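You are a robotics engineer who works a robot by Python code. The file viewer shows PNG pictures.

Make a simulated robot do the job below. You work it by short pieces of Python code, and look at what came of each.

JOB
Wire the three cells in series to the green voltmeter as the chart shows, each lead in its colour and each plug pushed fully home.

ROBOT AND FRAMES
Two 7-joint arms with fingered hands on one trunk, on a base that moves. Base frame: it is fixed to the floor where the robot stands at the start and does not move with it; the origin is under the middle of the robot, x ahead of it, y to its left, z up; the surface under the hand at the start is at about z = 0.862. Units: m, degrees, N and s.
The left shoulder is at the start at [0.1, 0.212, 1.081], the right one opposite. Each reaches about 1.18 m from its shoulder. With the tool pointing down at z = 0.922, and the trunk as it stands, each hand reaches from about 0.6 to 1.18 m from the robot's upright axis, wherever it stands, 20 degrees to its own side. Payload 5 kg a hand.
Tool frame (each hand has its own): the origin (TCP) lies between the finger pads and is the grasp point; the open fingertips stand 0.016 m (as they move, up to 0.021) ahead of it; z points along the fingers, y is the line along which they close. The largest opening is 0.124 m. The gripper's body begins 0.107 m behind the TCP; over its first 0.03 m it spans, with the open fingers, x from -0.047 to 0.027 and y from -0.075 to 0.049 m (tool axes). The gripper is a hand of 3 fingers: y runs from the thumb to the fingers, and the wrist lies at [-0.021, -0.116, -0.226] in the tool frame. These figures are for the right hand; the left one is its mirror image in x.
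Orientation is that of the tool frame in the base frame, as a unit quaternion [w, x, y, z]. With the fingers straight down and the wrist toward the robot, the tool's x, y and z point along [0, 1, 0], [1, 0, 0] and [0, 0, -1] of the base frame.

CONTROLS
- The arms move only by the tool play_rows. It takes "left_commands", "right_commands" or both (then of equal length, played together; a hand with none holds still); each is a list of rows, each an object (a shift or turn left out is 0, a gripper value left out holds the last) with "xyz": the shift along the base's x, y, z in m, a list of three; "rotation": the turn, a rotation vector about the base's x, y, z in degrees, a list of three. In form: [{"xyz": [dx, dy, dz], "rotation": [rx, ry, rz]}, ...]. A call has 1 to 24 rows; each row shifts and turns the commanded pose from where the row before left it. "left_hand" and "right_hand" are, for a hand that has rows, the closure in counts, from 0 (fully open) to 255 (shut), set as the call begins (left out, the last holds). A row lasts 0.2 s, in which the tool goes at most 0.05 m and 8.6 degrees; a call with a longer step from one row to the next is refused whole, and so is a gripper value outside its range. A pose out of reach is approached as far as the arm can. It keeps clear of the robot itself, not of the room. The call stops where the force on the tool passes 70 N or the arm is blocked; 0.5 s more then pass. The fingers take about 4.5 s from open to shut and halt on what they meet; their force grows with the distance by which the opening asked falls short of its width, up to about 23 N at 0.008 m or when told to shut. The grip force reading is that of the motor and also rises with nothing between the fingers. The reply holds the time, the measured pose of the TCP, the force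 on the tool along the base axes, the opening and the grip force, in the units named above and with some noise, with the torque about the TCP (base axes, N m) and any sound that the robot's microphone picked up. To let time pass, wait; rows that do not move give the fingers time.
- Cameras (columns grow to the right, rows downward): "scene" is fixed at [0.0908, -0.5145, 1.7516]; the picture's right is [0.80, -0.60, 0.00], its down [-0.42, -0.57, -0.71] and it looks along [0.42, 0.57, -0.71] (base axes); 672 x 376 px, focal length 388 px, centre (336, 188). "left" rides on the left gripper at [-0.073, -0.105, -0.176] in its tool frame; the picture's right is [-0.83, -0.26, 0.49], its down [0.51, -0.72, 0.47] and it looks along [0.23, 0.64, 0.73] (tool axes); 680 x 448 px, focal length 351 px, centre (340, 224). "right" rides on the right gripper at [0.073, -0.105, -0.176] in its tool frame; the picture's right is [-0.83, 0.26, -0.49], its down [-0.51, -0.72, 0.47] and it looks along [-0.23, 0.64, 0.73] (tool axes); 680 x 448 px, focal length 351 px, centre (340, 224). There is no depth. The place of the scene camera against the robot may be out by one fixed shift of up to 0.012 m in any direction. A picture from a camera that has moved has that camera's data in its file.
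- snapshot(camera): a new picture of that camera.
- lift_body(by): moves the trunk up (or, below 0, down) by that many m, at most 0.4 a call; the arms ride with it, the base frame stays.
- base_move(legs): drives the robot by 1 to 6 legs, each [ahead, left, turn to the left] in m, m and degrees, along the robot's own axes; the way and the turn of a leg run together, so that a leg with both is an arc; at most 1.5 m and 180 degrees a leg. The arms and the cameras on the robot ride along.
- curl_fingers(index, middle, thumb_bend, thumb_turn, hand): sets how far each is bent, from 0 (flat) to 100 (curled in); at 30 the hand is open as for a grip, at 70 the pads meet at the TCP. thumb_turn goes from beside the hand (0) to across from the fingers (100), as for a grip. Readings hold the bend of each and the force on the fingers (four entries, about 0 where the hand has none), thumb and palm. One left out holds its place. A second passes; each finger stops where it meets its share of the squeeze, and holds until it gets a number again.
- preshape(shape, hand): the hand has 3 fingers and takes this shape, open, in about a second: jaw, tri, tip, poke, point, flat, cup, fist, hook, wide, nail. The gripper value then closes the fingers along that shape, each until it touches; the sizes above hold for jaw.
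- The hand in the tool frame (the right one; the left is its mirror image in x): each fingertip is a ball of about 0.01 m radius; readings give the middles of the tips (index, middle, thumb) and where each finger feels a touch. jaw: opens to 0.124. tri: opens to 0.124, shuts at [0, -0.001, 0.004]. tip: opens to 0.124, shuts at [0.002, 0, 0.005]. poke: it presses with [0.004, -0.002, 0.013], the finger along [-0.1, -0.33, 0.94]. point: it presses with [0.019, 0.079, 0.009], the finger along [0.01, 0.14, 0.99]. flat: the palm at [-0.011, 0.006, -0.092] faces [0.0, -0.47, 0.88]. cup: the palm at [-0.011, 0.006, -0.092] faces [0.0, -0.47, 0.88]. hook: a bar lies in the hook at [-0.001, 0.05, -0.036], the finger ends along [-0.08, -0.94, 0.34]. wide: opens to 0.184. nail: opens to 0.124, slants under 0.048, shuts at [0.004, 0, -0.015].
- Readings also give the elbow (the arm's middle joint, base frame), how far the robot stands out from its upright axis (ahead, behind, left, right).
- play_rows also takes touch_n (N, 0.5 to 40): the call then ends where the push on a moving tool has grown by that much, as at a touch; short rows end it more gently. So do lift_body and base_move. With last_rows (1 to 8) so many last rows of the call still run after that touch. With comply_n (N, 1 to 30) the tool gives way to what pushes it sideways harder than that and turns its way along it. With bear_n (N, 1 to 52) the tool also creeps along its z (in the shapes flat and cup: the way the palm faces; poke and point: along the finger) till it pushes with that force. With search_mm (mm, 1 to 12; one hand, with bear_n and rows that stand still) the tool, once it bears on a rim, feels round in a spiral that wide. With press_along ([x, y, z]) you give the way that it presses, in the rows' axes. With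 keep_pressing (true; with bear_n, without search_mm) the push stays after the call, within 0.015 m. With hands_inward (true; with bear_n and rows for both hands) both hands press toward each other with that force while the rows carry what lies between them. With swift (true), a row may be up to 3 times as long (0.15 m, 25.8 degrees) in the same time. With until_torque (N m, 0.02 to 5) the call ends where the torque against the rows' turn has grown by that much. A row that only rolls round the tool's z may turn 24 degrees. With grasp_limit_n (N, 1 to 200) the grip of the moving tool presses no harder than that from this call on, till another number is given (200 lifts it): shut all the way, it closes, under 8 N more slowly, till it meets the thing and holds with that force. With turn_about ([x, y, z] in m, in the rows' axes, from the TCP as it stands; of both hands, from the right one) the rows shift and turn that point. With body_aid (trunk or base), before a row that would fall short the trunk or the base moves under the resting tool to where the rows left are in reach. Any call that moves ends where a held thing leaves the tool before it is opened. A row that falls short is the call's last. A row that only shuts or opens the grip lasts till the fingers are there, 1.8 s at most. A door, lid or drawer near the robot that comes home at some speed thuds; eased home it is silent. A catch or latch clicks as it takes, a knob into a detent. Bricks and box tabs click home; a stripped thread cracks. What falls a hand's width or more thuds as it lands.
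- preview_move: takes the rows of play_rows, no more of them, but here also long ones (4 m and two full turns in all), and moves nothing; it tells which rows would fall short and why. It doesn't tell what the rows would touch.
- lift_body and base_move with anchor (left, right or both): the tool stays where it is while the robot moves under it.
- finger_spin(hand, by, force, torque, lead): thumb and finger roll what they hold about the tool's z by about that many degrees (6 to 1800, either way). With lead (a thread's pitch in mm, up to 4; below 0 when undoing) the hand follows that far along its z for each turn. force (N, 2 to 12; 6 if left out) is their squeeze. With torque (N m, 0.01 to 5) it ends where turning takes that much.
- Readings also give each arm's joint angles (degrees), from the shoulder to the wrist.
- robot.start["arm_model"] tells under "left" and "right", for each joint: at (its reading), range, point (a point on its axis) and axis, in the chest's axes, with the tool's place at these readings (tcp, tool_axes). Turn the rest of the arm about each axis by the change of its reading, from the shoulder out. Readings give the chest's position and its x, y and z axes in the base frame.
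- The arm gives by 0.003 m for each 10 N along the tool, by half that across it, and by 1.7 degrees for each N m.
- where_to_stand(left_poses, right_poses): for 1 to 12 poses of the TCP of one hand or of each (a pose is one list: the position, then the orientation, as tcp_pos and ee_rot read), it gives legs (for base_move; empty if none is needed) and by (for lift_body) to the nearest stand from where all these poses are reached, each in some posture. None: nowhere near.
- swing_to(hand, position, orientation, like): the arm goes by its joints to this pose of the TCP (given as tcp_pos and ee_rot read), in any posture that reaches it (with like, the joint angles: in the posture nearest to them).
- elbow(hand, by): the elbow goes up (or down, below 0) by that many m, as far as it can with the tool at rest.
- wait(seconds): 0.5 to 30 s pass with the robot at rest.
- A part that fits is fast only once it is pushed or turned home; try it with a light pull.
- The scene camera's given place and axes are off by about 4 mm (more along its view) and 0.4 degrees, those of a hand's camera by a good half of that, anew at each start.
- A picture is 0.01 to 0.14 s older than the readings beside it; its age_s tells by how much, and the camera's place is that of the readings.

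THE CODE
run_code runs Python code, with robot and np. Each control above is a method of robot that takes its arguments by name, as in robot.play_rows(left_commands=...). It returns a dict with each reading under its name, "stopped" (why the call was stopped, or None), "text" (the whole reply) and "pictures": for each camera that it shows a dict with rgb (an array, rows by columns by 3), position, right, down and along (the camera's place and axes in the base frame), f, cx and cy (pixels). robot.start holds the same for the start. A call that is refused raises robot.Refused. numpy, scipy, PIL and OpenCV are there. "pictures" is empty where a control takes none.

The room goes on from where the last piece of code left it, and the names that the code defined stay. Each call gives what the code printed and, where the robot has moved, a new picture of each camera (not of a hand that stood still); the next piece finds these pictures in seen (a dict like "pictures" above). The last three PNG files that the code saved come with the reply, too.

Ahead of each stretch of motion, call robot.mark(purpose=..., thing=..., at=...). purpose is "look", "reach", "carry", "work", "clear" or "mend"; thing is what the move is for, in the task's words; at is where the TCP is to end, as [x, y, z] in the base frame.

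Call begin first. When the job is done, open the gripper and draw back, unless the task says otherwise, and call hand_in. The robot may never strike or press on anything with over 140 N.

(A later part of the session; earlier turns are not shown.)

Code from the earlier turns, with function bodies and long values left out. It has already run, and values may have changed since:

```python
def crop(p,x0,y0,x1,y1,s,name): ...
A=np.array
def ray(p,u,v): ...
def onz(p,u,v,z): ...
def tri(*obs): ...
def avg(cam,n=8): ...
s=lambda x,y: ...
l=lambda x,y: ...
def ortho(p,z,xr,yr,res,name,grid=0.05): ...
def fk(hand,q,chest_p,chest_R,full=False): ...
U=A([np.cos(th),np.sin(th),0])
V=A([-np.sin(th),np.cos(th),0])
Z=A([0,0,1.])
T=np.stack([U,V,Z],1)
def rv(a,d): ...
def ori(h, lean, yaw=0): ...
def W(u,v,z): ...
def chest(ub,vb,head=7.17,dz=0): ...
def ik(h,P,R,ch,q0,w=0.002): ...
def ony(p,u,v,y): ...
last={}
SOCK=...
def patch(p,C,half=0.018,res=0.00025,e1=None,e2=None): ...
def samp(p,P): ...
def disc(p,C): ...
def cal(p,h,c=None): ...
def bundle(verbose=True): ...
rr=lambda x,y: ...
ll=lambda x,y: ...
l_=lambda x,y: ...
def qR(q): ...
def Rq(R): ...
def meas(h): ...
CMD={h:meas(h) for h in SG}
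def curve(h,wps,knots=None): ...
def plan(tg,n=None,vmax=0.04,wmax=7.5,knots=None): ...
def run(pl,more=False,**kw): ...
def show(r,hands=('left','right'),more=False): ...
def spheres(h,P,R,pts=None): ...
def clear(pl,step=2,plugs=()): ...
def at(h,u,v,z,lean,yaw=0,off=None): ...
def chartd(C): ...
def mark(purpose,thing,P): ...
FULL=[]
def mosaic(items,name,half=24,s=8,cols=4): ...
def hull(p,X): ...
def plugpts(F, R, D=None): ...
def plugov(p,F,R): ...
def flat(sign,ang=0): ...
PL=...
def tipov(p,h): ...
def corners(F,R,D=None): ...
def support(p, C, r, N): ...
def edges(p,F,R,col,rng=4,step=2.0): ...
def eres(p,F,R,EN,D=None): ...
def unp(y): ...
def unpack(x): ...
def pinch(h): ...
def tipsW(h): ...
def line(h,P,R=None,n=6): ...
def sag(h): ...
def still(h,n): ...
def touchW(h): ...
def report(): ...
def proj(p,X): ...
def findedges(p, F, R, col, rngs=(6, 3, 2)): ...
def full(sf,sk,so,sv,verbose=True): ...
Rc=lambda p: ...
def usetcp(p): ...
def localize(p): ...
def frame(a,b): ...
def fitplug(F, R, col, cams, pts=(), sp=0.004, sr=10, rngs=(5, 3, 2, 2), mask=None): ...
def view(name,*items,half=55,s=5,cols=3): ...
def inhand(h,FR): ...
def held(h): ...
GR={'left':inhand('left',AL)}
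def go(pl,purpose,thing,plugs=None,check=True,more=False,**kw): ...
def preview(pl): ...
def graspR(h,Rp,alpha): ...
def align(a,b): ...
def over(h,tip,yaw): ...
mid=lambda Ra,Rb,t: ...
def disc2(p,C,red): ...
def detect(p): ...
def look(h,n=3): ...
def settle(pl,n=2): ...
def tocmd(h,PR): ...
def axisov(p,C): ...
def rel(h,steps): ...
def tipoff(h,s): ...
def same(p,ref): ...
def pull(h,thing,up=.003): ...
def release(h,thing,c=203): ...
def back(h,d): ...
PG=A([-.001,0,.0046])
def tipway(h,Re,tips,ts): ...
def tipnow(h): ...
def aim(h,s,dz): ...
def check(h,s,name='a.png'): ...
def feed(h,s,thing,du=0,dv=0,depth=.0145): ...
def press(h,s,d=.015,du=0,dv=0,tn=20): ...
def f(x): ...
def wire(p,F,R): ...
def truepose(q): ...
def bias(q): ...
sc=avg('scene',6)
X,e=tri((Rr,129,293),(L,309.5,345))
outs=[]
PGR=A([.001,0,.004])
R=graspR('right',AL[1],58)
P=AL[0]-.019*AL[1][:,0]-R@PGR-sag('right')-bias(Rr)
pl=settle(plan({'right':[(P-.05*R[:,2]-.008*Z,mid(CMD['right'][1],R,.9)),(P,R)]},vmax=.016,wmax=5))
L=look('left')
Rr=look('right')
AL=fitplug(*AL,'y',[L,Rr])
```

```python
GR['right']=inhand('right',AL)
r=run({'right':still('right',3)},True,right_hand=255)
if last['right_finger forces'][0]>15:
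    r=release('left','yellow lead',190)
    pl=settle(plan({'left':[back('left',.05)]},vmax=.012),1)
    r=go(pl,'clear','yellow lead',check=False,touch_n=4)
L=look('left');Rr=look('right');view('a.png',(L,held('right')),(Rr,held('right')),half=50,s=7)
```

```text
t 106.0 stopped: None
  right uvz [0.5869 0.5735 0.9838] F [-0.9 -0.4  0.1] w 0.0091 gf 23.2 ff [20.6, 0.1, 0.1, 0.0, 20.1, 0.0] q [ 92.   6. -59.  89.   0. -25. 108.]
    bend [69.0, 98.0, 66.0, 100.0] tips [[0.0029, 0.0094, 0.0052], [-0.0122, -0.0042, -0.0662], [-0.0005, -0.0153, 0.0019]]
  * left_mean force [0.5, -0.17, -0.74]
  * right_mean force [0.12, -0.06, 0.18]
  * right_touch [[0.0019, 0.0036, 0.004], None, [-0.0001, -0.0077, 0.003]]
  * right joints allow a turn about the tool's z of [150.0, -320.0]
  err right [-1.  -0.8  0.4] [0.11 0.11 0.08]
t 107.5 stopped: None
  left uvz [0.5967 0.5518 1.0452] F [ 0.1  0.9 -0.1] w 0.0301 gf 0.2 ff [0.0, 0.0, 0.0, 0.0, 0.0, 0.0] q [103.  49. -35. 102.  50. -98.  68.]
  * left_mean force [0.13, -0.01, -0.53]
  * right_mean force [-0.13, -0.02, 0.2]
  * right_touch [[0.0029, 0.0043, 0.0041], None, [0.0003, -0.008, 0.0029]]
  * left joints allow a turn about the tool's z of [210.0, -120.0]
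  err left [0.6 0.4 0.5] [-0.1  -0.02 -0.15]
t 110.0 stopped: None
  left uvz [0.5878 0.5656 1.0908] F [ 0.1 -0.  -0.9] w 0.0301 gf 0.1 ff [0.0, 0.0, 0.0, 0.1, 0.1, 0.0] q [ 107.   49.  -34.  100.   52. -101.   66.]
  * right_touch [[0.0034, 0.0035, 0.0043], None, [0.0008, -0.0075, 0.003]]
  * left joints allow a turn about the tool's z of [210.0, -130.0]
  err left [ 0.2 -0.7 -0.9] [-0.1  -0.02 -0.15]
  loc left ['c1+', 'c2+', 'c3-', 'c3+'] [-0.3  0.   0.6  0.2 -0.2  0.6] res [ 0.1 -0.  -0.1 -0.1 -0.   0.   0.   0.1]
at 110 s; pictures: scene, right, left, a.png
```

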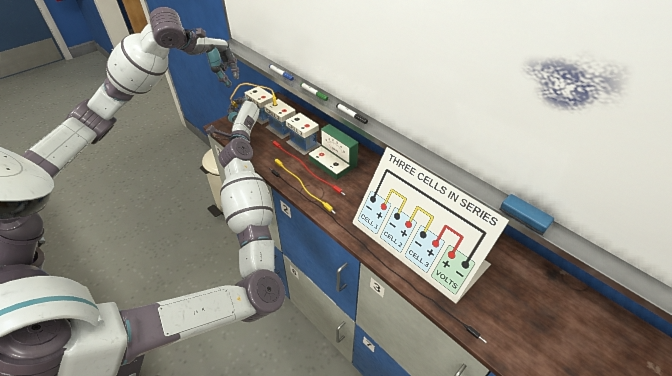

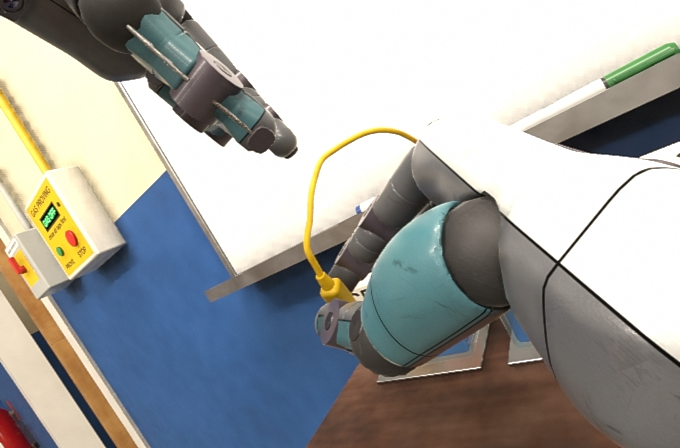

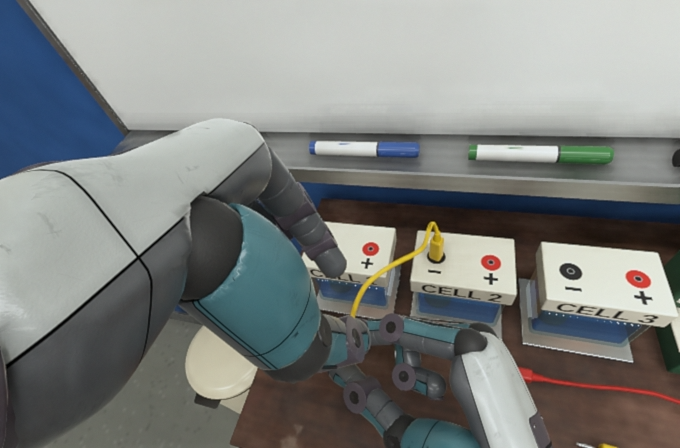

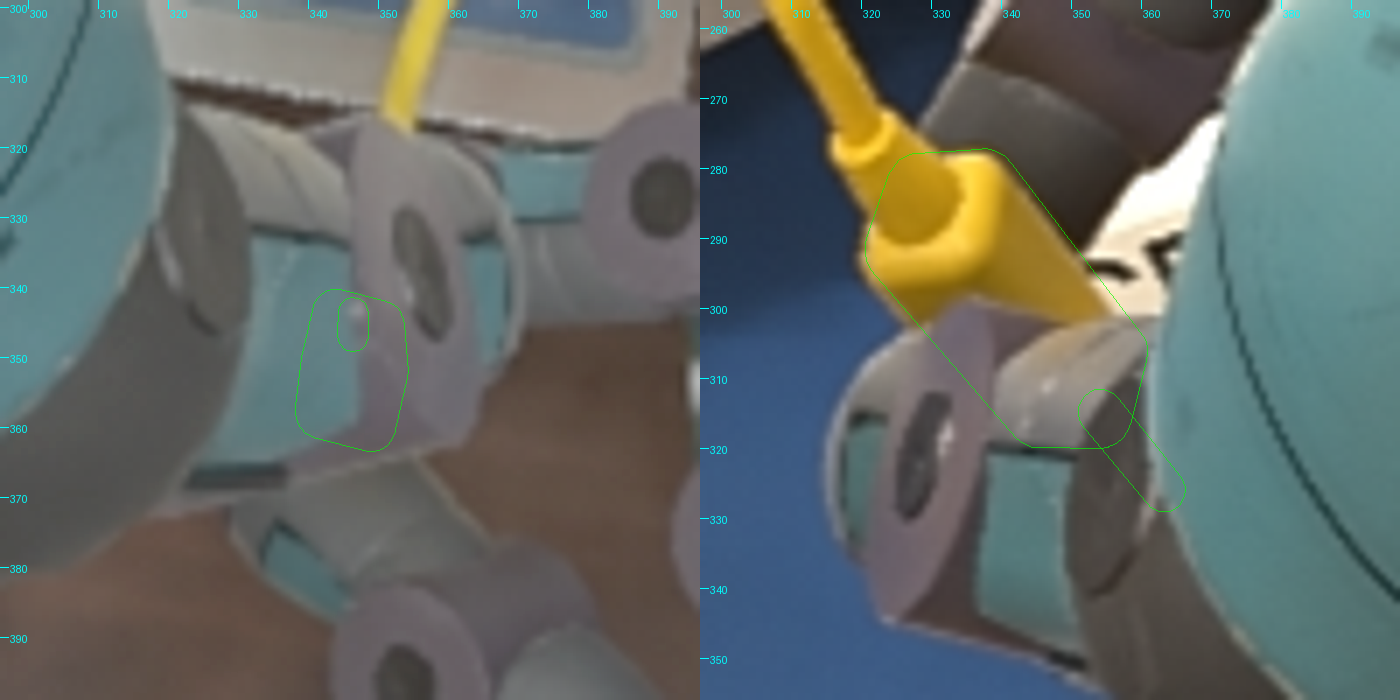

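```python
Pe,Re=over('right',SOCK['c1+']+.01*Z,66);t0_=tipnow('right');t1_=SOCK['c1+']+.01*Z
pl=settle(plan({'right':tipway('right',Re,[t0_+W(.02,0,.014),t1_+W(-.035,0,.008),t1_],[.2,.72,1]),
  'left':[at('left',.60,.635,1.085,38,26),at('left',.66,.70,1.02,62,21),at('left',.70,.705,.985,70,20)]},vmax=.02,wmax=7,knots={'left':[.36,.72,1],'right':[.36,.72,1]}))
r=go(pl,'carry','yellow lead',more=True)
if r: L=look('left');Rr=look('right');view('a.png',(L,held('right')),(Rr,held('right')),half=40,s=9)
```

```text
clr hh 0.06 th idx2 0
  clr ('right', 'cells') 0.031 th 28
  clr ('right', 'c2-') 0.019 mid 26
  clr ('left', 'cells') 0.035 th 26
  q {'right': [118.0, -21.0, -71.0, 50.0, 6.0, -89.0, 147.0], 'left': [81.0, 45.0, -4.0, 71.0, 86.0, -59.0, 35.0]}
28 rows; ['every row is in reach']
t 116.5 stopped: None
  right uvz [0.7086 0.5807 1.0012] F [-0.7  0.4 -0.2] w 0.008 gf 22.5 ff [19.7, 0.0, 0.0, 0.0, 19.7, 0.0] q [122. -19. -78.  51.  14. -89. 151.]
    bend [69.0, 100.0, 66.0, 100.0] tips [[0.0044, 0.0109, 0.0047], [-0.0125, -0.0025, -0.0715], [0.001, -0.0148, 0.0029]]
  left uvz [0.6986 0.7102 0.9867] F [-0.3 -0.6  0. ] w 0.0301 gf 0.0 ff [0.1, 0.0, 0.0, 0.1, 0.1, 0.0] q [ 81.  46.  -5.  71.  87. -58.  35.]
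    bend [59.0, 93.0, 60.0, 100.0] tips [[-0.0025, 0.0249, 0.0047], [0.0133, -0.0044, -0.0565], [0.0001, -0.0276, 0.0039]]
  * left_mean force [0.37, -0.1, 0.16]
  * right_mean force [-0.39, -0.17, -0.13]
  * right_touch [[0.0026, 0.0039, 0.0038], None, [0.0013, -0.0085, 0.0025]]
  * left joints allow a turn about the tool's z of [80.0, -110.0]
  * right joints allow a turn about the tool's z of [20.0, -260.0]
  err right [-0.6 -1.8  0.1] [0.06 0.09 0.16]
  err left [ 0.2  0.7 -0. ] [ 0.04 -0.1   0.07]
  loc left ['c1-', 'c1+'] [-2.7  0.6  0.6 -0.  -1.4  0.3] res [ 0.   0.1 -0.1 -0.1]
  loc right ['c1-', 'c3+', 'm+', 'm-'] [ 0.6  1.8  0.7 -1.  -1.5 -1.6] res [ 0.1  0.1  0.  -0.  -0.2  0.1  0.  -0.1]
at 117 s; pictures: scene, right, left, a.png
```

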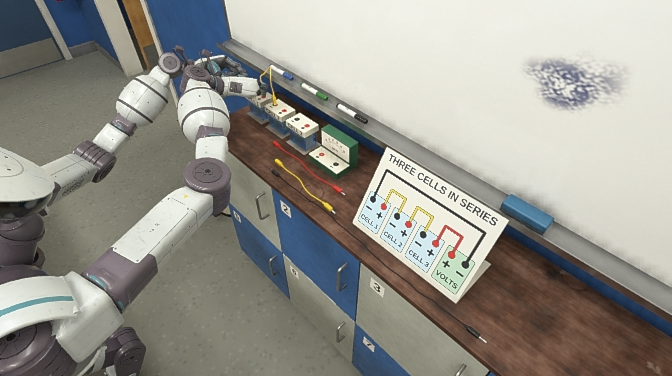

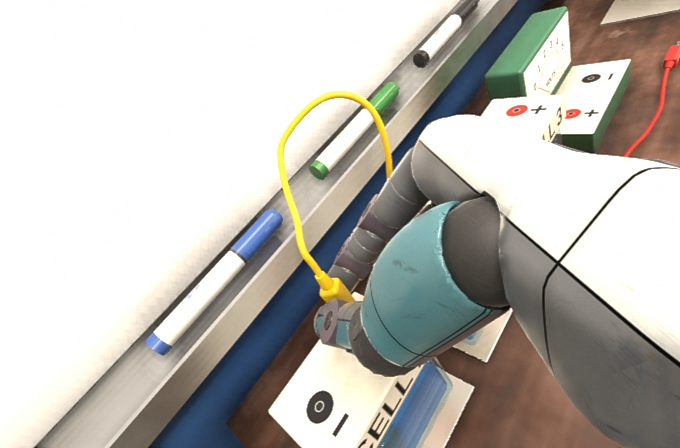

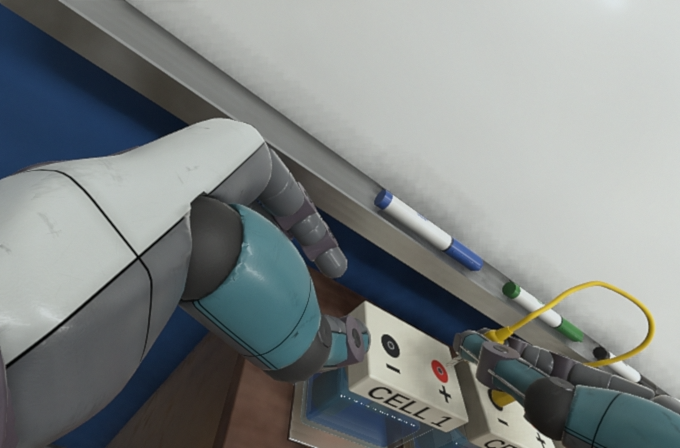

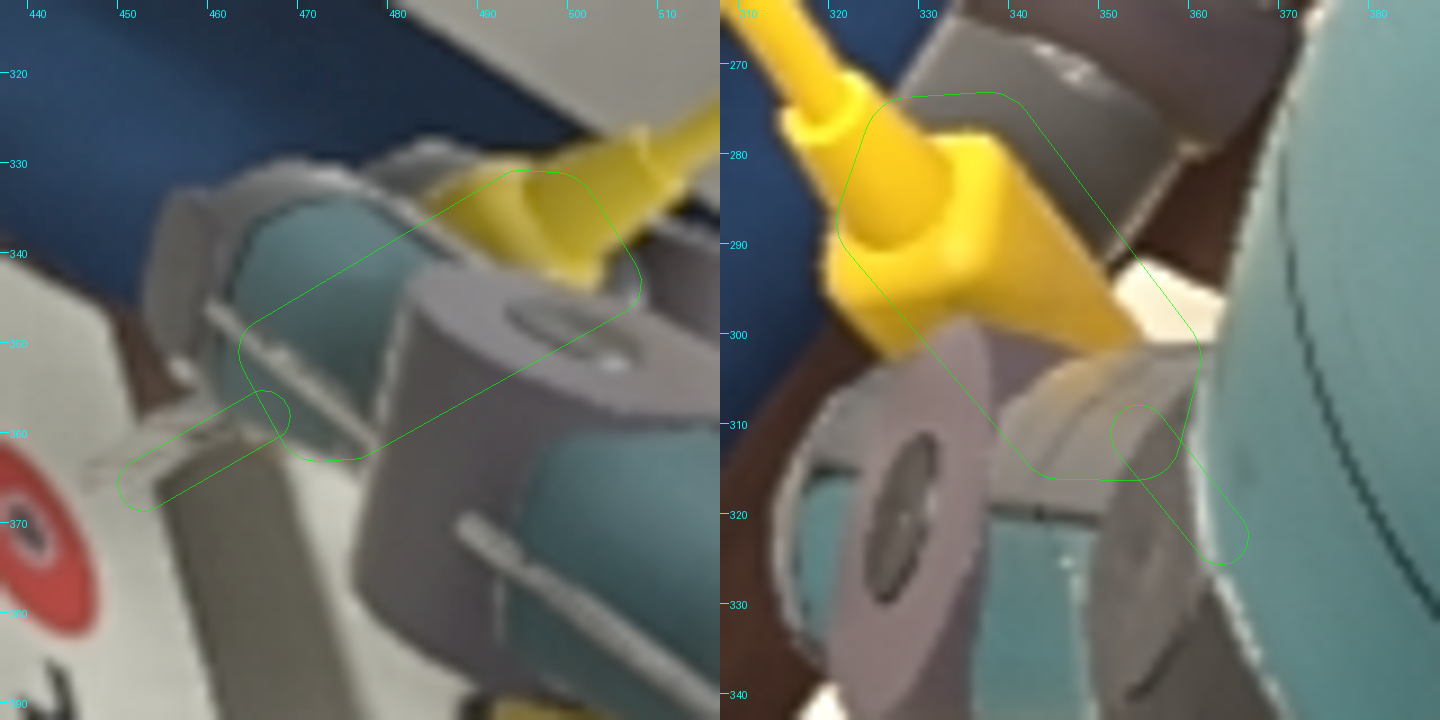

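```python
r=robot.wait(seconds=.5);show(r,['right']);L=look('left',6);Rr=look('right')
AL=fitplug(*held('right'),'y',[L,Rr],[(L,.0175,(446.7,365.8)),(L,.006,(457,360.3)),(L,-.043,(509.5,330.5)),(Rr,-.043,(319.3,274.8))],sp=.004,sr=4)
GR['right']=inhand('right',AL);print(tipoff('right','c1+'))
Pt,Rt=truepose(Rr);print('in true tool',Rt.T@(AL[0]-.017*AL[1][:,0]-Pt),Rt.T@AL[1][:,0],last['right_fingertips'])
view('a.png',(L,AL),(Rr,AL),half=40,s=9)
```

```text
t 117.0 stopped: None
  right uvz [0.7087 0.5808 1.0011] F [ 0.1 -0.4  0. ] w 0.008 gf 23.4 ff [19.7, 0.0, 0.1, 0.1, 19.8, 0.0] q [122. -19. -78.  51.  14. -89. 151.]
  * left_mean force [-0.08, -0.11, 0.1]
  * right_mean force [-0.13, -0.07, -0.17]
  * right_touch [[0.0025, 0.0038, 0.0035], None, [0.0012, -0.008, 0.0024]]
  loc left ['c1-', 'c1+'] [-2.7  0.7  0.6 -0.  -1.5  0.3] res [ 0.1  0.1 -0.2 -0.1]
  loc right ['c1-', 'c3+', 'm+', 'm-'] [ 0.6  1.8  0.7 -1.  -1.5 -1.7] res [ 0.1  0.1  0.  -0.  -0.2  0.1  0.  -0.1]
  plug mid [0.7115 0.584  0.9969] tip [0.7118 0.5837 0.9629] axis [ 0.01 -0.01 -1.  ] side [ 0.5  -0.87  0.01] n [8, 30] sd [0.5 0.2 0.5 5.  0.5 0.6]
[0.6 0.3 7.3]
in true tool [ 0.0001 -0.0007  0.0042] [-0.8425  0.0234  0.5382] [[0.0044, 0.0109, 0.0047], [-0.0125, -0.0025, -0.0715], [0.001, -0.0148, 0.0029]]
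at 117 s; pictures: scene, a.png
```

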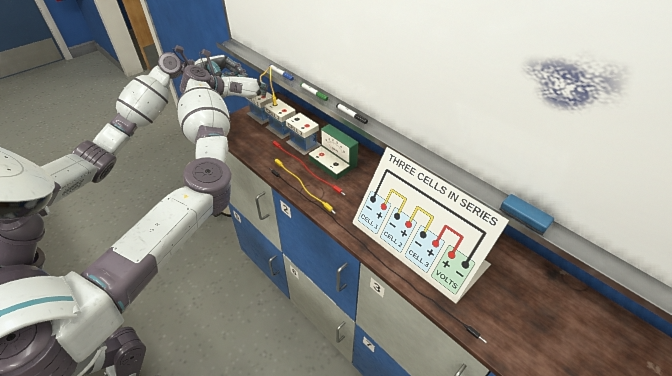

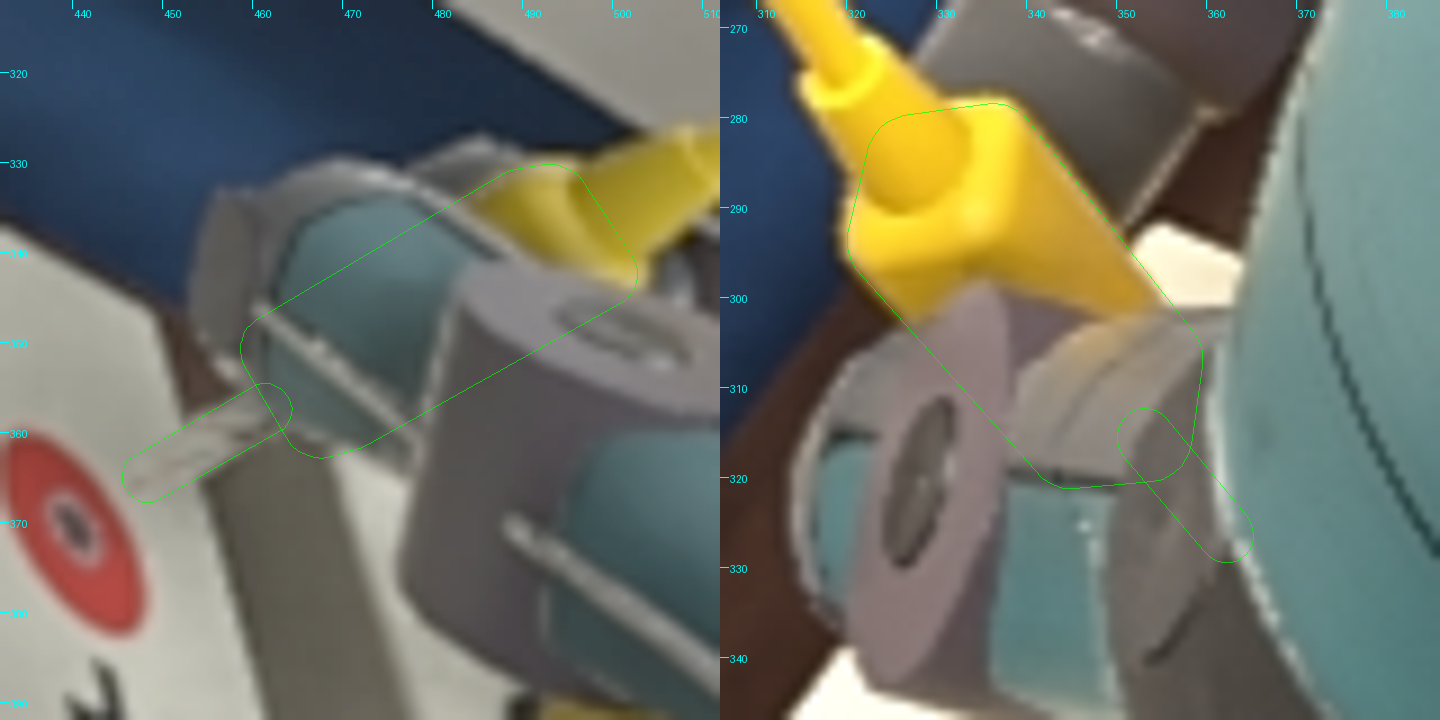

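```python
def feed(h,s,thing,du=0,dv=0,tn=4.5,deep=.011):
    o=tipoff(h,s)*1e-3;mark('work',thing,meas(h)[0]-(o[2]+.018)*Z)
    k=max(1,int(np.ceil((o[2]-.002)/.003)))
    st=[((du-o[0])/k,(dv-o[1])/k,-max(o[2]-.002,.0003)/k)]*k+[(0,0,-.001)]*4;n=int(round((deep-.002)/.0015))
    r=run({h:rel(h,st+[(0,0,-.0015)]*n)},True,touch_n=tn);print('tip',tipoff(h,s));return r
r=feed('right','c1+','yellow lead')
L=look('left');Rr=look('right');check('right','c1+')
```

```text
t 119.9 stopped: None
  right uvz [0.7085 0.582  0.9842] F [ 0.2 -0.7  2.4] w 0.008 gf 22.9 ff [20.3, 0.0, 0.1, 0.0, 19.9, 0.1] q [123. -19. -83.  52.  18. -88. 154.]
    bend [69.0, 100.0, 66.0, 100.0] tips [[0.004, 0.0094, 0.0051], [-0.0125, -0.0025, -0.0715], [0.001, -0.0148, 0.0029]]
  * right_touch [[0.0027, 0.0041, 0.004], None, [0.0018, -0.0073, 0.0027]]
  * right joints allow a turn about the tool's z of [20.0, -260.0]
  err right [-0.1 -0.2  1.4] [0.01 0.03 0.29]
tip [ 0.4  1.5 -9.6]
  loc left ['c1-'] [-2.9  0.5  0.1 -0.2 -1.   0.3] res [-0.1  0. ]
  loc right ['c1-', 'c3+', 'm+', 'm-'] [ 1.3  1.3  0.7 -0.9 -0.9 -1. ] res [ 0.1  0.   0.  -0.1 -0.2  0.1  0.  -0. ]
tip off [ 0.4  1.5 -9.6]
at 120 s; pictures: scene, right, a.png
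```

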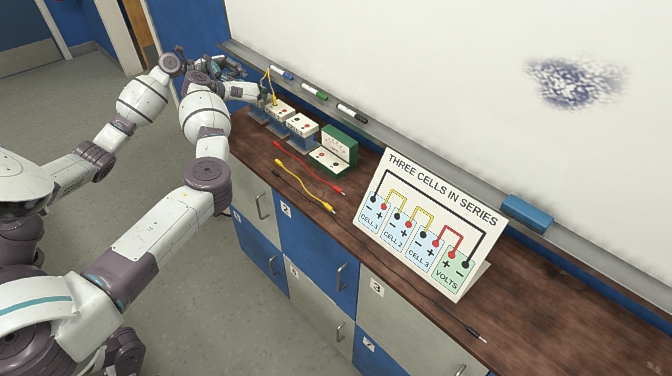

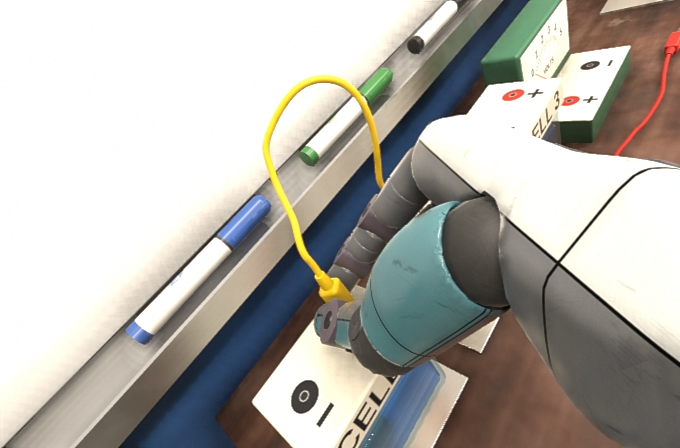

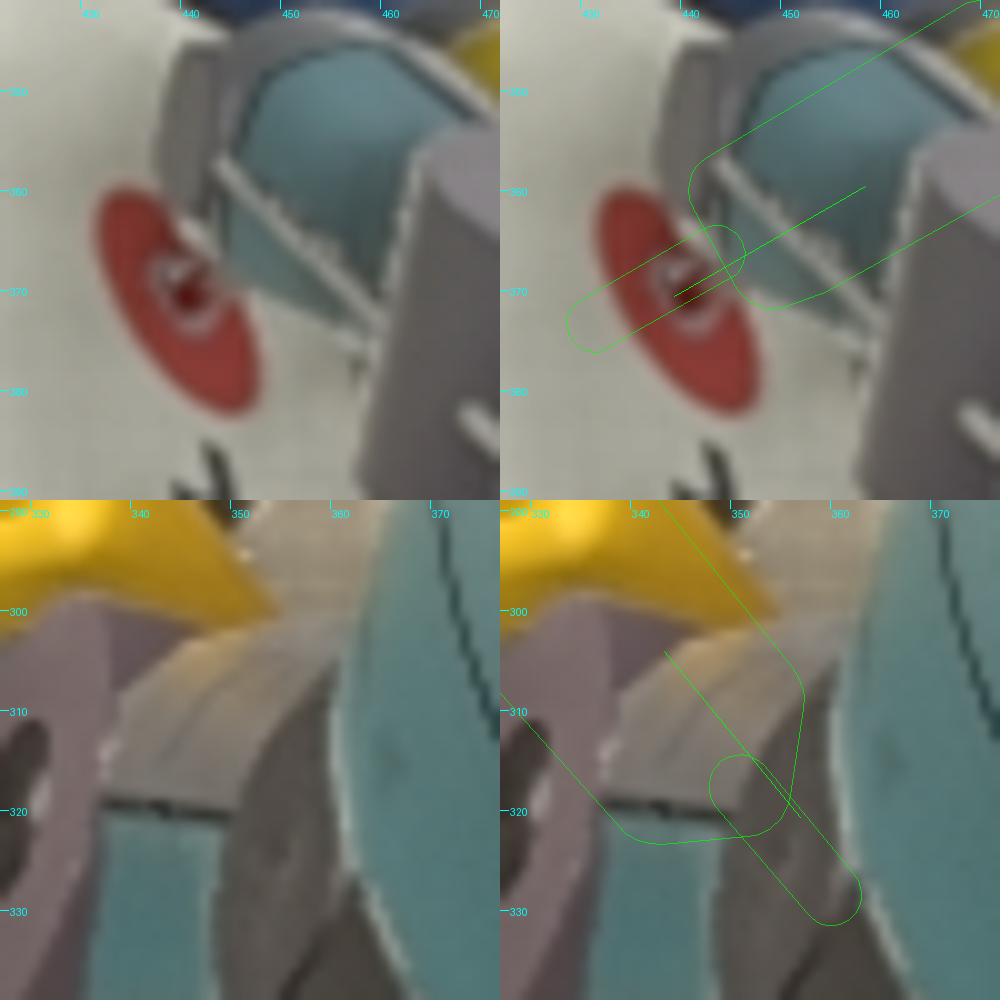

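```python
def pull(h,thing,P0,up=.0):
    # P0: commanded place over the socket while it was unloaded
    P,R=meas(h);tgt=A([P0[0],P0[1],P[2]+up]);mark('work',thing,tgt)
    r=run(settle({h:line(h,tgt,None,5)},3));print('rise mm',((meas(h)[0]-P)@T*1e3).round(1));return r
P0=CMD['right'][0].copy()
r=press('right','c1+',.019,.0028,0,tn=18)
if r.get('heard'): r=pull('right','yellow lead',P0,.0012);FULL.append('c1+')
```

```text
t 123.1 stopped: None
  right uvz [0.7085 0.5813 0.9727] F [ 3.2 -0.8 18.5] w 0.0083 gf 22.8 ff [24.4, 0.1, 0.1, 0.0, 22.8, 0.0] q [122. -19. -83.  51.  17. -87. 154.]
    bend [69.0, 100.0, 65.0, 100.0] tips [[0.0035, 0.0105, 0.005], [-0.0125, -0.0025, -0.0715], [0.0032, -0.0155, 0.0028]]
  * left_mean force [0.43, -0.35, 0.05]
  * right_mean force [1.94, 0.05, 18.12]
  * right_touch [[0.0025, 0.0044, 0.0037], None, [0.0033, -0.0082, 0.0033]]
  * right joints allow a turn about the tool's z of [20.0, -260.0]
  * heard snap
  err right [-2.9 -0.9  8.9] [ 0.2  -0.56  0.32]
tip [  0.8   1.  -21.1]
t 124.8 stopped: None
  right uvz [0.709  0.5799 0.9738] F [ 4.2 -0.7  2.8] w 0.0082 gf 23.1 ff [22.8, 0.0, 0.0, 0.0, 19.6, 0.0] q [122. -19. -83.  52.  17. -88. 154.]
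  * left_mean force [-0.02, 0.37, -0.34]
  * right_mean force [4.83, -0.8, 2.89]
  * right_touch [[0.003, 0.0044, 0.0046], None, [0.0017, -0.0081, 0.0028]]
  * right joints allow a turn about the tool's z of [20.0, -270.0]
  err right [ 0.4 -2.2 -0.1] [ 0.08 -0.06  0.17]
rise mm [ 0.5 -1.4  1.1]
at 125 s; pictures: scene, right
```

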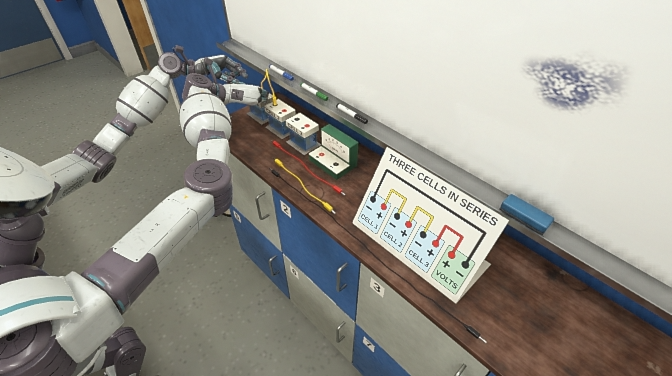

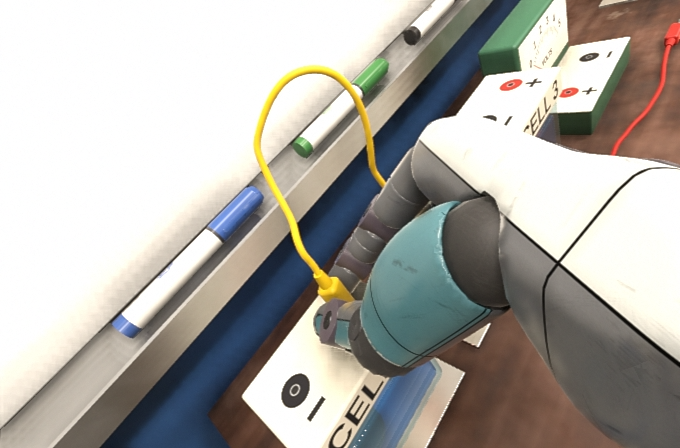

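```python
r=run(settle({'right':rel('right',[(.0008,0,.0017)]*2)},3))
Fz=r['right_mean force'][2]
if Fz<-1:
    r=release('right','yellow lead',208)
    pl=settle(plan({'right':[back('right',.04),at('right',.61,.45,1.04,40,35),at('right',.575,.15,.96,12,0)],
      'left':[at('left',.675,.705,.995,66,19),at('left',.605,.62,1.0,42,10),at('left',.5795,.333,.895,0,-3.5,PG)]},vmax=.035,wmax=7,knots={'left':[.17,.48,1],'right':[.17,.48,1]}))
    pl={'left':pl['left'],'right':pl['right']}
    r=go(pl,'reach','yellow lead',left_hand=208)
    if r:
        L=look('left');Rr=look('right');BL=fitplug(*PL['BL'],'y',[L,Rr],sp=.002,sr=4);print(tipsW('left'),bias(L)@T)
        view('a.png',(L,BL),(Rr,BL))
```

```text
t 125.9 stopped: None
  right uvz [0.7093 0.5809 0.9752] F [-0.4  0.1 -4.6] w 0.0082 gf 23.1 ff [20.4, 0.0, 0.0, 0.1, 20.3, 0.0] q [122. -19. -82.  52.  17. -88. 154.]
  * left_mean force [0.15, 0.09, -0.29]
  * right_mean force [0.26, -0.56, -4.04]
  * right_touch [[0.0026, 0.0034, 0.0037], None, [0.0012, -0.0082, 0.003]]
  * right joints allow a turn about the tool's z of [20.0, -260.0]
  err right [-1.  -1.3 -2.1] [-0.11  0.17  0.22]
t 128.4 stopped: None
  right uvz [0.7094 0.5809 0.9752] F [ 0.4 -0.9  0.1] w 0.0253 gf 0.0 ff [0.1, 0.0, 0.1, 0.0, 0.0, 0.1] q [122. -19. -82.  51.  17. -87. 154.]
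  * left_mean force [-0.02, -0.15, 0.12]
  * right_mean force [-0.29, -0.12, -0.68]
  * right joints allow a turn about the tool's z of [20.0, -260.0]
  err right [-0.9 -1.3 -2.1] [-0.1   0.07  0.21]
  clr ('left', 'cells') 0.035 th 0
  clr ('right', 'cells') 0.007 th 0
  clr ('right', 'c2-') 0.009 idx2 0
  clr ('right', 'c1+') -0.002 th 0
  clr hh 0.055 cam cam 26
  clr ('left', 'table') 0.023 idx 28
  q {'left': [121.0, 41.0, -78.0, 103.0, 56.0, -80.0, 60.0], 'right': [122.0, 41.0, -72.0, 102.0, 64.0, -77.0, 62.0]}
28 rows; ['every row is in reach']
t 134.8 stopped: None
  left uvz [0.58   0.3355 0.8993] F [-0.2 -0.5  0.5] w 0.0206 gf 0.2 ff [0.1, 0.0, 0.1, 0.1, 0.1, 0.0] q [101.  34. -50. 103.  43. -95.  47.]
  right uvz [0.5739 0.1463 0.9644] F [ 0.4  0.3 -0.5] w 0.0251 gf 0.1 ff [0.0, 0.0, 0.1, 0.1, 0.0, 0.1] q [129.  42. -81. 102.  67. -72.  64.]
  * left_mean force [-0.17, 0.17, 0.44]
  * right_mean force [-0.13, -0.21, -0.12]
  * left joints allow a turn about the tool's z of [200.0, -130.0]
  * right joints allow a turn about the tool's z of [150.0, -200.0]
  err left [ 0.5  1.5 -0.3] [-0.16  0.02 -0.11]
  err right [-1.1 -2.6 -0.5] [0.05 0.03 0.26]
  loc left ['c3+', 'm+', 'm-'] [ 0.2  0.1  0.2  0.1  0.2 -0.3] res [ 0.   0.1 -0.1 -0.1  0.1  0. ]
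  loc right ['c3-', 'c3+', 'm+', 'm-'] [ 0.8 -0.3 -0.5  0.4  0.4 -0.3] res [-0.1  0.   0.   0.   0.  -0.1  0.1  0. ]
  plug mid [0.5807 0.337  0.8632] tip [0.5824 0.3709 0.8642] axis [0.051 0.998 0.029] side [ 1.   -0.05 -0.01] n [27, 45] sd [0.3 0.5 0.8 3.1 2.1 1. ]
[[0.6012 0.3327 0.8939]
 [0.5765 0.3492 0.9558]
 [0.5578 0.3371 0.8957]] [ 0.0007 -0.0002 -0.0007]
at 135 s; pictures: scene, right, left, a.png
```

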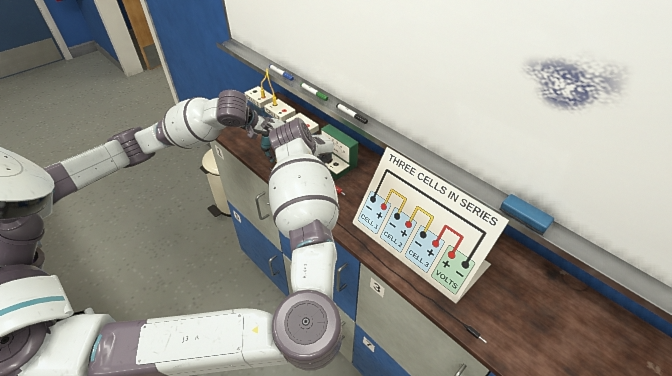

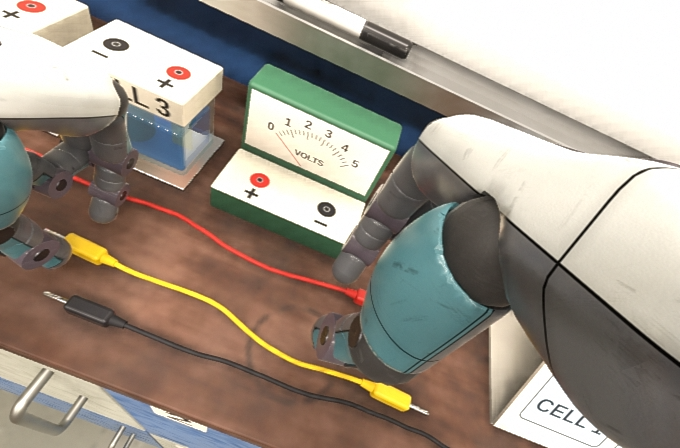

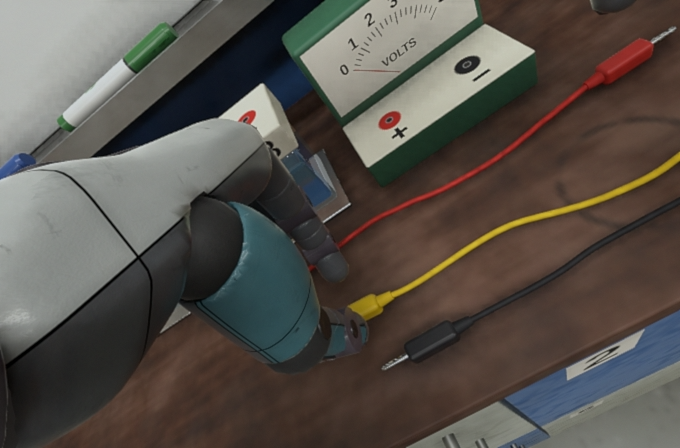

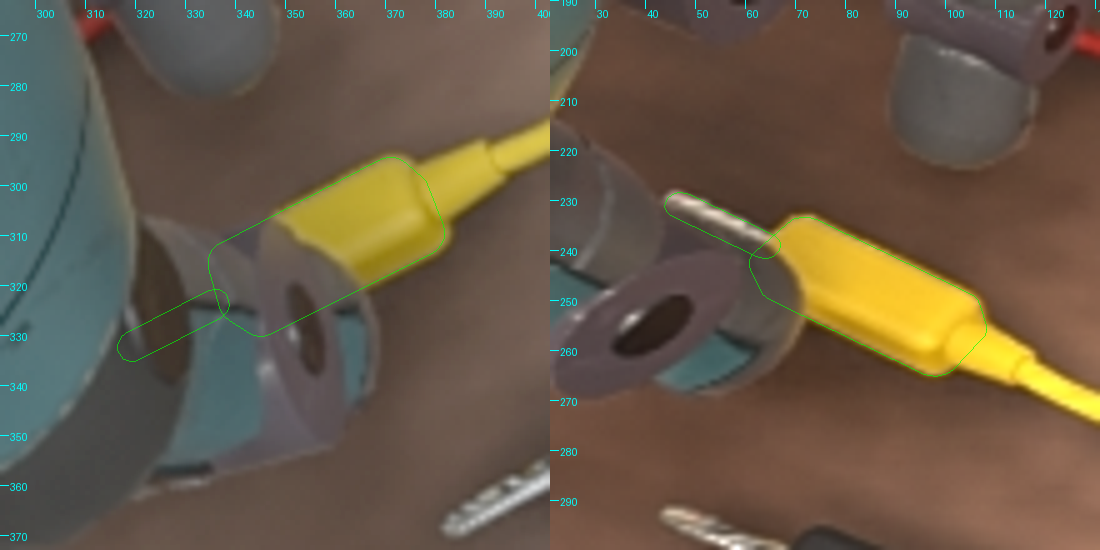

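```python
def pickflat(h,thing,du=0,dv=0,dz=-.027,lim=9):
    mark('reach',thing,meas(h)[0]+W(du,dv,dz+.005))
    r=run({h:line(h,CMD[h][0]+W(du,dv,dz),None,8)},touch_n=3);print(tipsW(h),touchW(h))
    r=run({h:still(h,3)},True,grasp_limit_n=lim,bear_n=4,press_along=[0,0,-1],**{h+'_hand':255});print(tipsW(h),touchW(h))
    return r
r=pickflat('left','yellow lead',-.0005,0)
L=look('left');Rr=look('right');view('a.png',(L,PL['BL']),(Rr,PL['BL']))
```

```text
t 137.0 stopped: stopped in row 8 (left hand): the force on the tool changed by as much as was asked; the commanded pose now lies on the row's line, as far along as the tool got
  left uvz [0.5799 0.3345 0.8794] F [0.7 0.  1.3] w 0.021 gf 0.2 ff [0.3, 0.1, 0.0, 0.0, 0.0, 0.1] q [ 99.  34. -50. 103.  42. -93.  47.]
  * left_touch [[-0.0061, 0.0242, 0.0175], None, None]
  * left joints allow a turn about the tool's z of [210.0, -130.0]
  * stopped in row 8 (left hand) the force on the tool changed by as much as was asked; the commanded pose now lies on the row's line, as far along as the tool got
  err left [0.8 0.5 6.8] [-0.16  0.02 -0.11]
[[0.6011 0.3317 0.874 ]
 [0.5763 0.3482 0.9359]
 [0.5576 0.3361 0.8758]] [array([0.6037, 0.3269, 0.8619]), None, None]
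t 139.1 stopped: None
  left uvz [0.5802 0.3343 0.8789] F [0.5 0.2 4.6] w 0.0092 gf 9.3 ff [12.2, 0.0, 0.0, 0.0, 8.1, 0.0] q [ 99.  34. -50. 104.  42. -93.  47.]
    bend [66.0, 100.0, 68.0, 100.0] tips [[-0.0022, 0.0144, 0.0049], [0.0116, -0.0027, -0.0692], [-0.0006, -0.0126, 0.0032]]
  * left_mean force [0.49, 0.02, 3.91]
  * left_touch [[-0.004, 0.0111, 0.0088], None, [-0.0004, -0.0041, 0.004]]
  * right_mean force [-0.17, -0.04, -0.04]
  * left joints allow a turn about the tool's z of [210.0, -130.0]
  err left [ 0.3 -0.2 -0.5] [-0.1  -0.23  0.  ]
[[0.5944 0.3312 0.8741]
 [0.5779 0.3464 0.948 ]
 [0.5676 0.3345 0.8757]] [array([0.591 , 0.3296, 0.8702]), None, array([0.5761, 0.3341, 0.8749])]
  loc left ['c3+', 'm+', 'm-'] [ 0.5  0.3  0.9 -0.3  0.3  0.1] res [ 0.1  0.  -0.1 -0.   0.   0. ]
  loc right ['c3-', 'c3+', 'm+', 'm-'] [ 0.9 -0.3 -0.6  0.5  0.4 -0.2] res [-0.1 -0.   0.   0.   0.  -0.   0.1 -0. ]
at 139 s; pictures: scene, left, a.png
```

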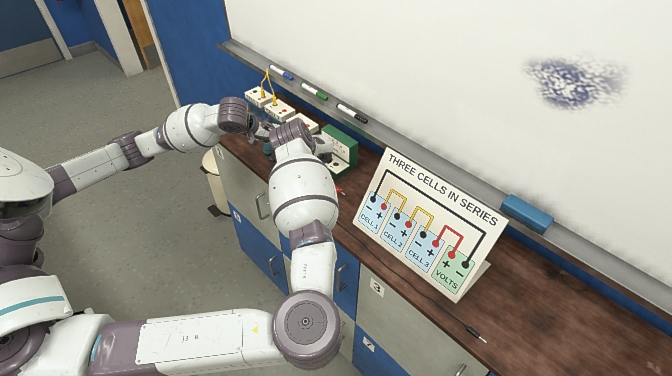

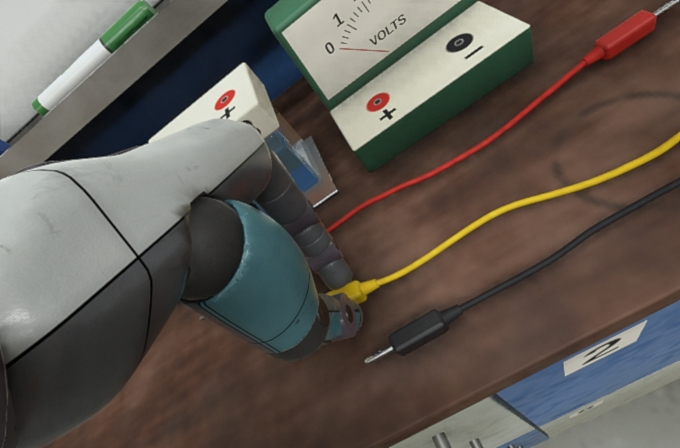

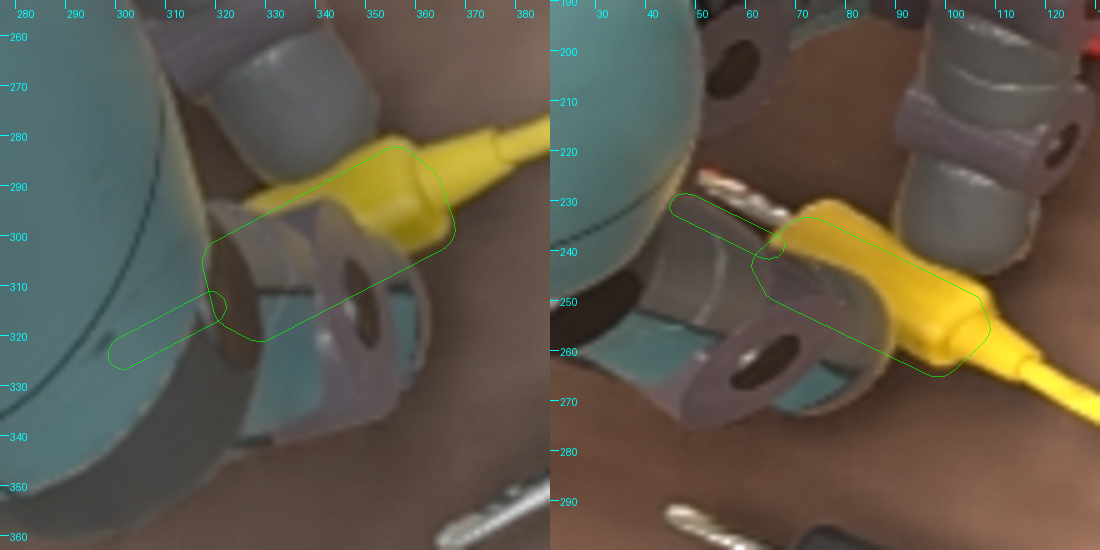

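```python
GR['left']=inhand('left',PL['BL'])
pl=settle(plan({'left':[at('left',.581,.337,.905,0,-3.5,PG),at('left',.59,.425,1.07,0,-3.5,PG)],'right':[at('right',.574,.155,.96,11,0),at('right',.57,.195,.945,8,0)]},vmax=.018,knots={'left':[.2,1],'right':[.2,1]}))
r=go(pl,'carry','yellow lead');L=look('left');Rr=look('right')
```

```text
clr ('left', 'table') 0.002 th 0
  clr hh 0.029 cam cam 10
  q {'left': [133.0, 46.0, -72.0, 96.0, 69.0, -87.0, 46.0], 'right': [124.0, 36.0, -76.0, 102.0, 61.0, -80.0, 66.0]}
23 rows; ['every row is in reach']
t 143.8 stopped: None
  left uvz [0.5907 0.4256 1.073 ] F [ 0.  -0.6  0.7] w 0.0081 gf 8.7 ff [7.3, 0.1, 0.0, 0.0, 7.3, 0.0] q [ 113.   36.  -42.   96.   53. -103.   37.]
  right uvz [0.5697 0.1926 0.9503] F [-0.3  0.2 -0.4] w 0.0251 gf 0.0 ff [0.1, 0.0, 0.1, 0.0, 0.0, 0.0] q [129.  37. -83. 102.  64. -75.  68.]
  * left_mean force [-0.22, 0.27, 0.06]
  * left_touch [[-0.0013, 0.0072, 0.005], None, [-0.0011, -0.0046, 0.0051]]
  * right_mean force [0.57, 0.12, -0.22]
  * left joints allow a turn about the tool's z of [130.0, -140.0]
  * right joints allow a turn about the tool's z of [130.0, -210.0]
  err left [ 0.7 -0.4 -1.6] [ 0.12  0.4  -0.11]
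  err right [-0.3 -1.7  0.3] [-0.04 -0.01 -0.02]
  loc left ['c1-', 'c3-', 'c3+', 'm+', 'm-'] [-0.6  0.6  1.1  0.3  0.8  0.4] res [ 0.2 -0.1 -0.2  0.1 -0.1  0.1 -0.1  0.   0.2 -0. ]
  loc right ['c3-', 'c3+', 'm+'] [ 0.   0.6 -0.1 -0.1  0.1 -0.6] res [-0.1  0.   0.1  0.   0.1 -0.1]
at 144 s; pictures: scene, right, left
```

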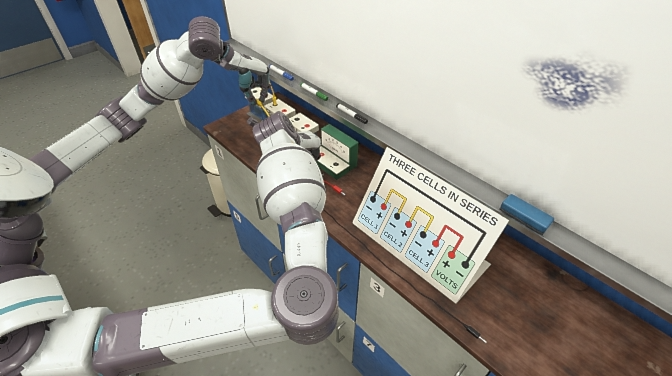

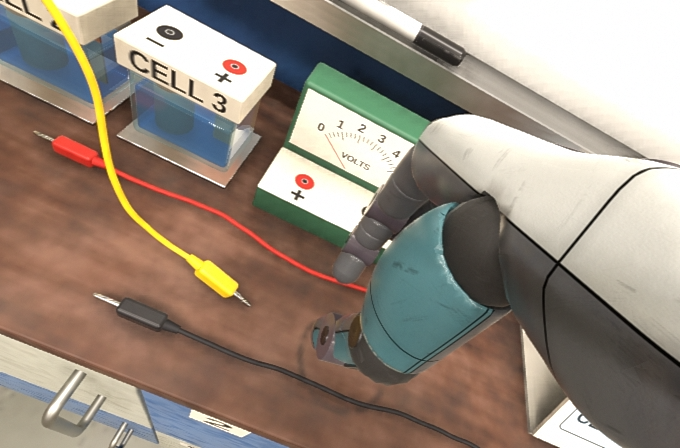

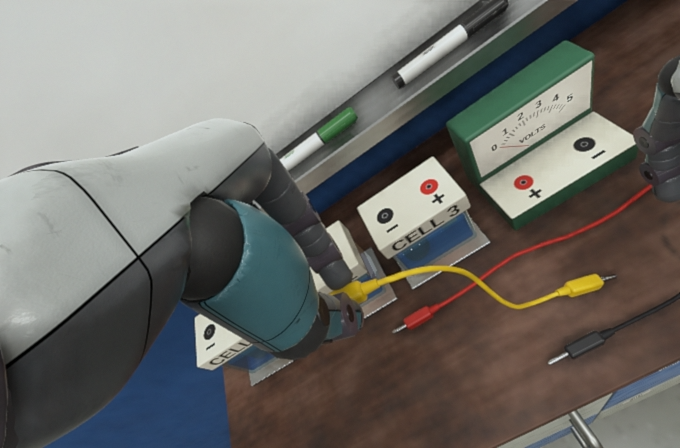

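```python
def twoview(col,tipR,tipL,endR,endL,side=U):
    Xt,e1=tri((Rr,*tipR),(L,*tipL));Xe,e2=tri((Rr,*endR),(L,*endL));print('tip',Xt@T,e1,'end',Xe@T,e2,np.linalg.norm(Xt-Xe))
    R_=frame(Xt-Xe,side)
    return fitplug(Xe+.043*R_[:,0],R_,col,[L,Rr],[(Rr,-.043,endR),(L,-.043,endL),(Rr,.0175,tipR),(L,.0175,tipL)],sr=20)
def view2(name,FR,half=36,s=8): mosaic([(p,proj(p,FR[0]-.012*FR[1][:,0]),ov) for p in (L,Rr) for ov in ([],plugov(p,*FR)+wire(p,*FR))],name,half,s,2)
BR=twoview('y',(250,305),(615.5,276.5),(190.5,260),(557,293));view2('a.png',BR)
```

```text
tip [0.5783 0.2393 0.8615] [array([-0.2,  0.1]), array([-0. , -0.2])] end [0.5837 0.2923 0.8812] [array([ 0.6, -0.5]), array([0.1, 0.6])] 0.056841331817510526
  plug mid [0.5804 0.2694 0.8756] tip [0.5783 0.239  0.8607] axis [-0.063 -0.897 -0.438] side [ 1.   -0.05 -0.04] n [46, 53] sd [0.2 0.1 0.6 3.1 0.8 0.5]
at 144 s; pictures: a.png
```

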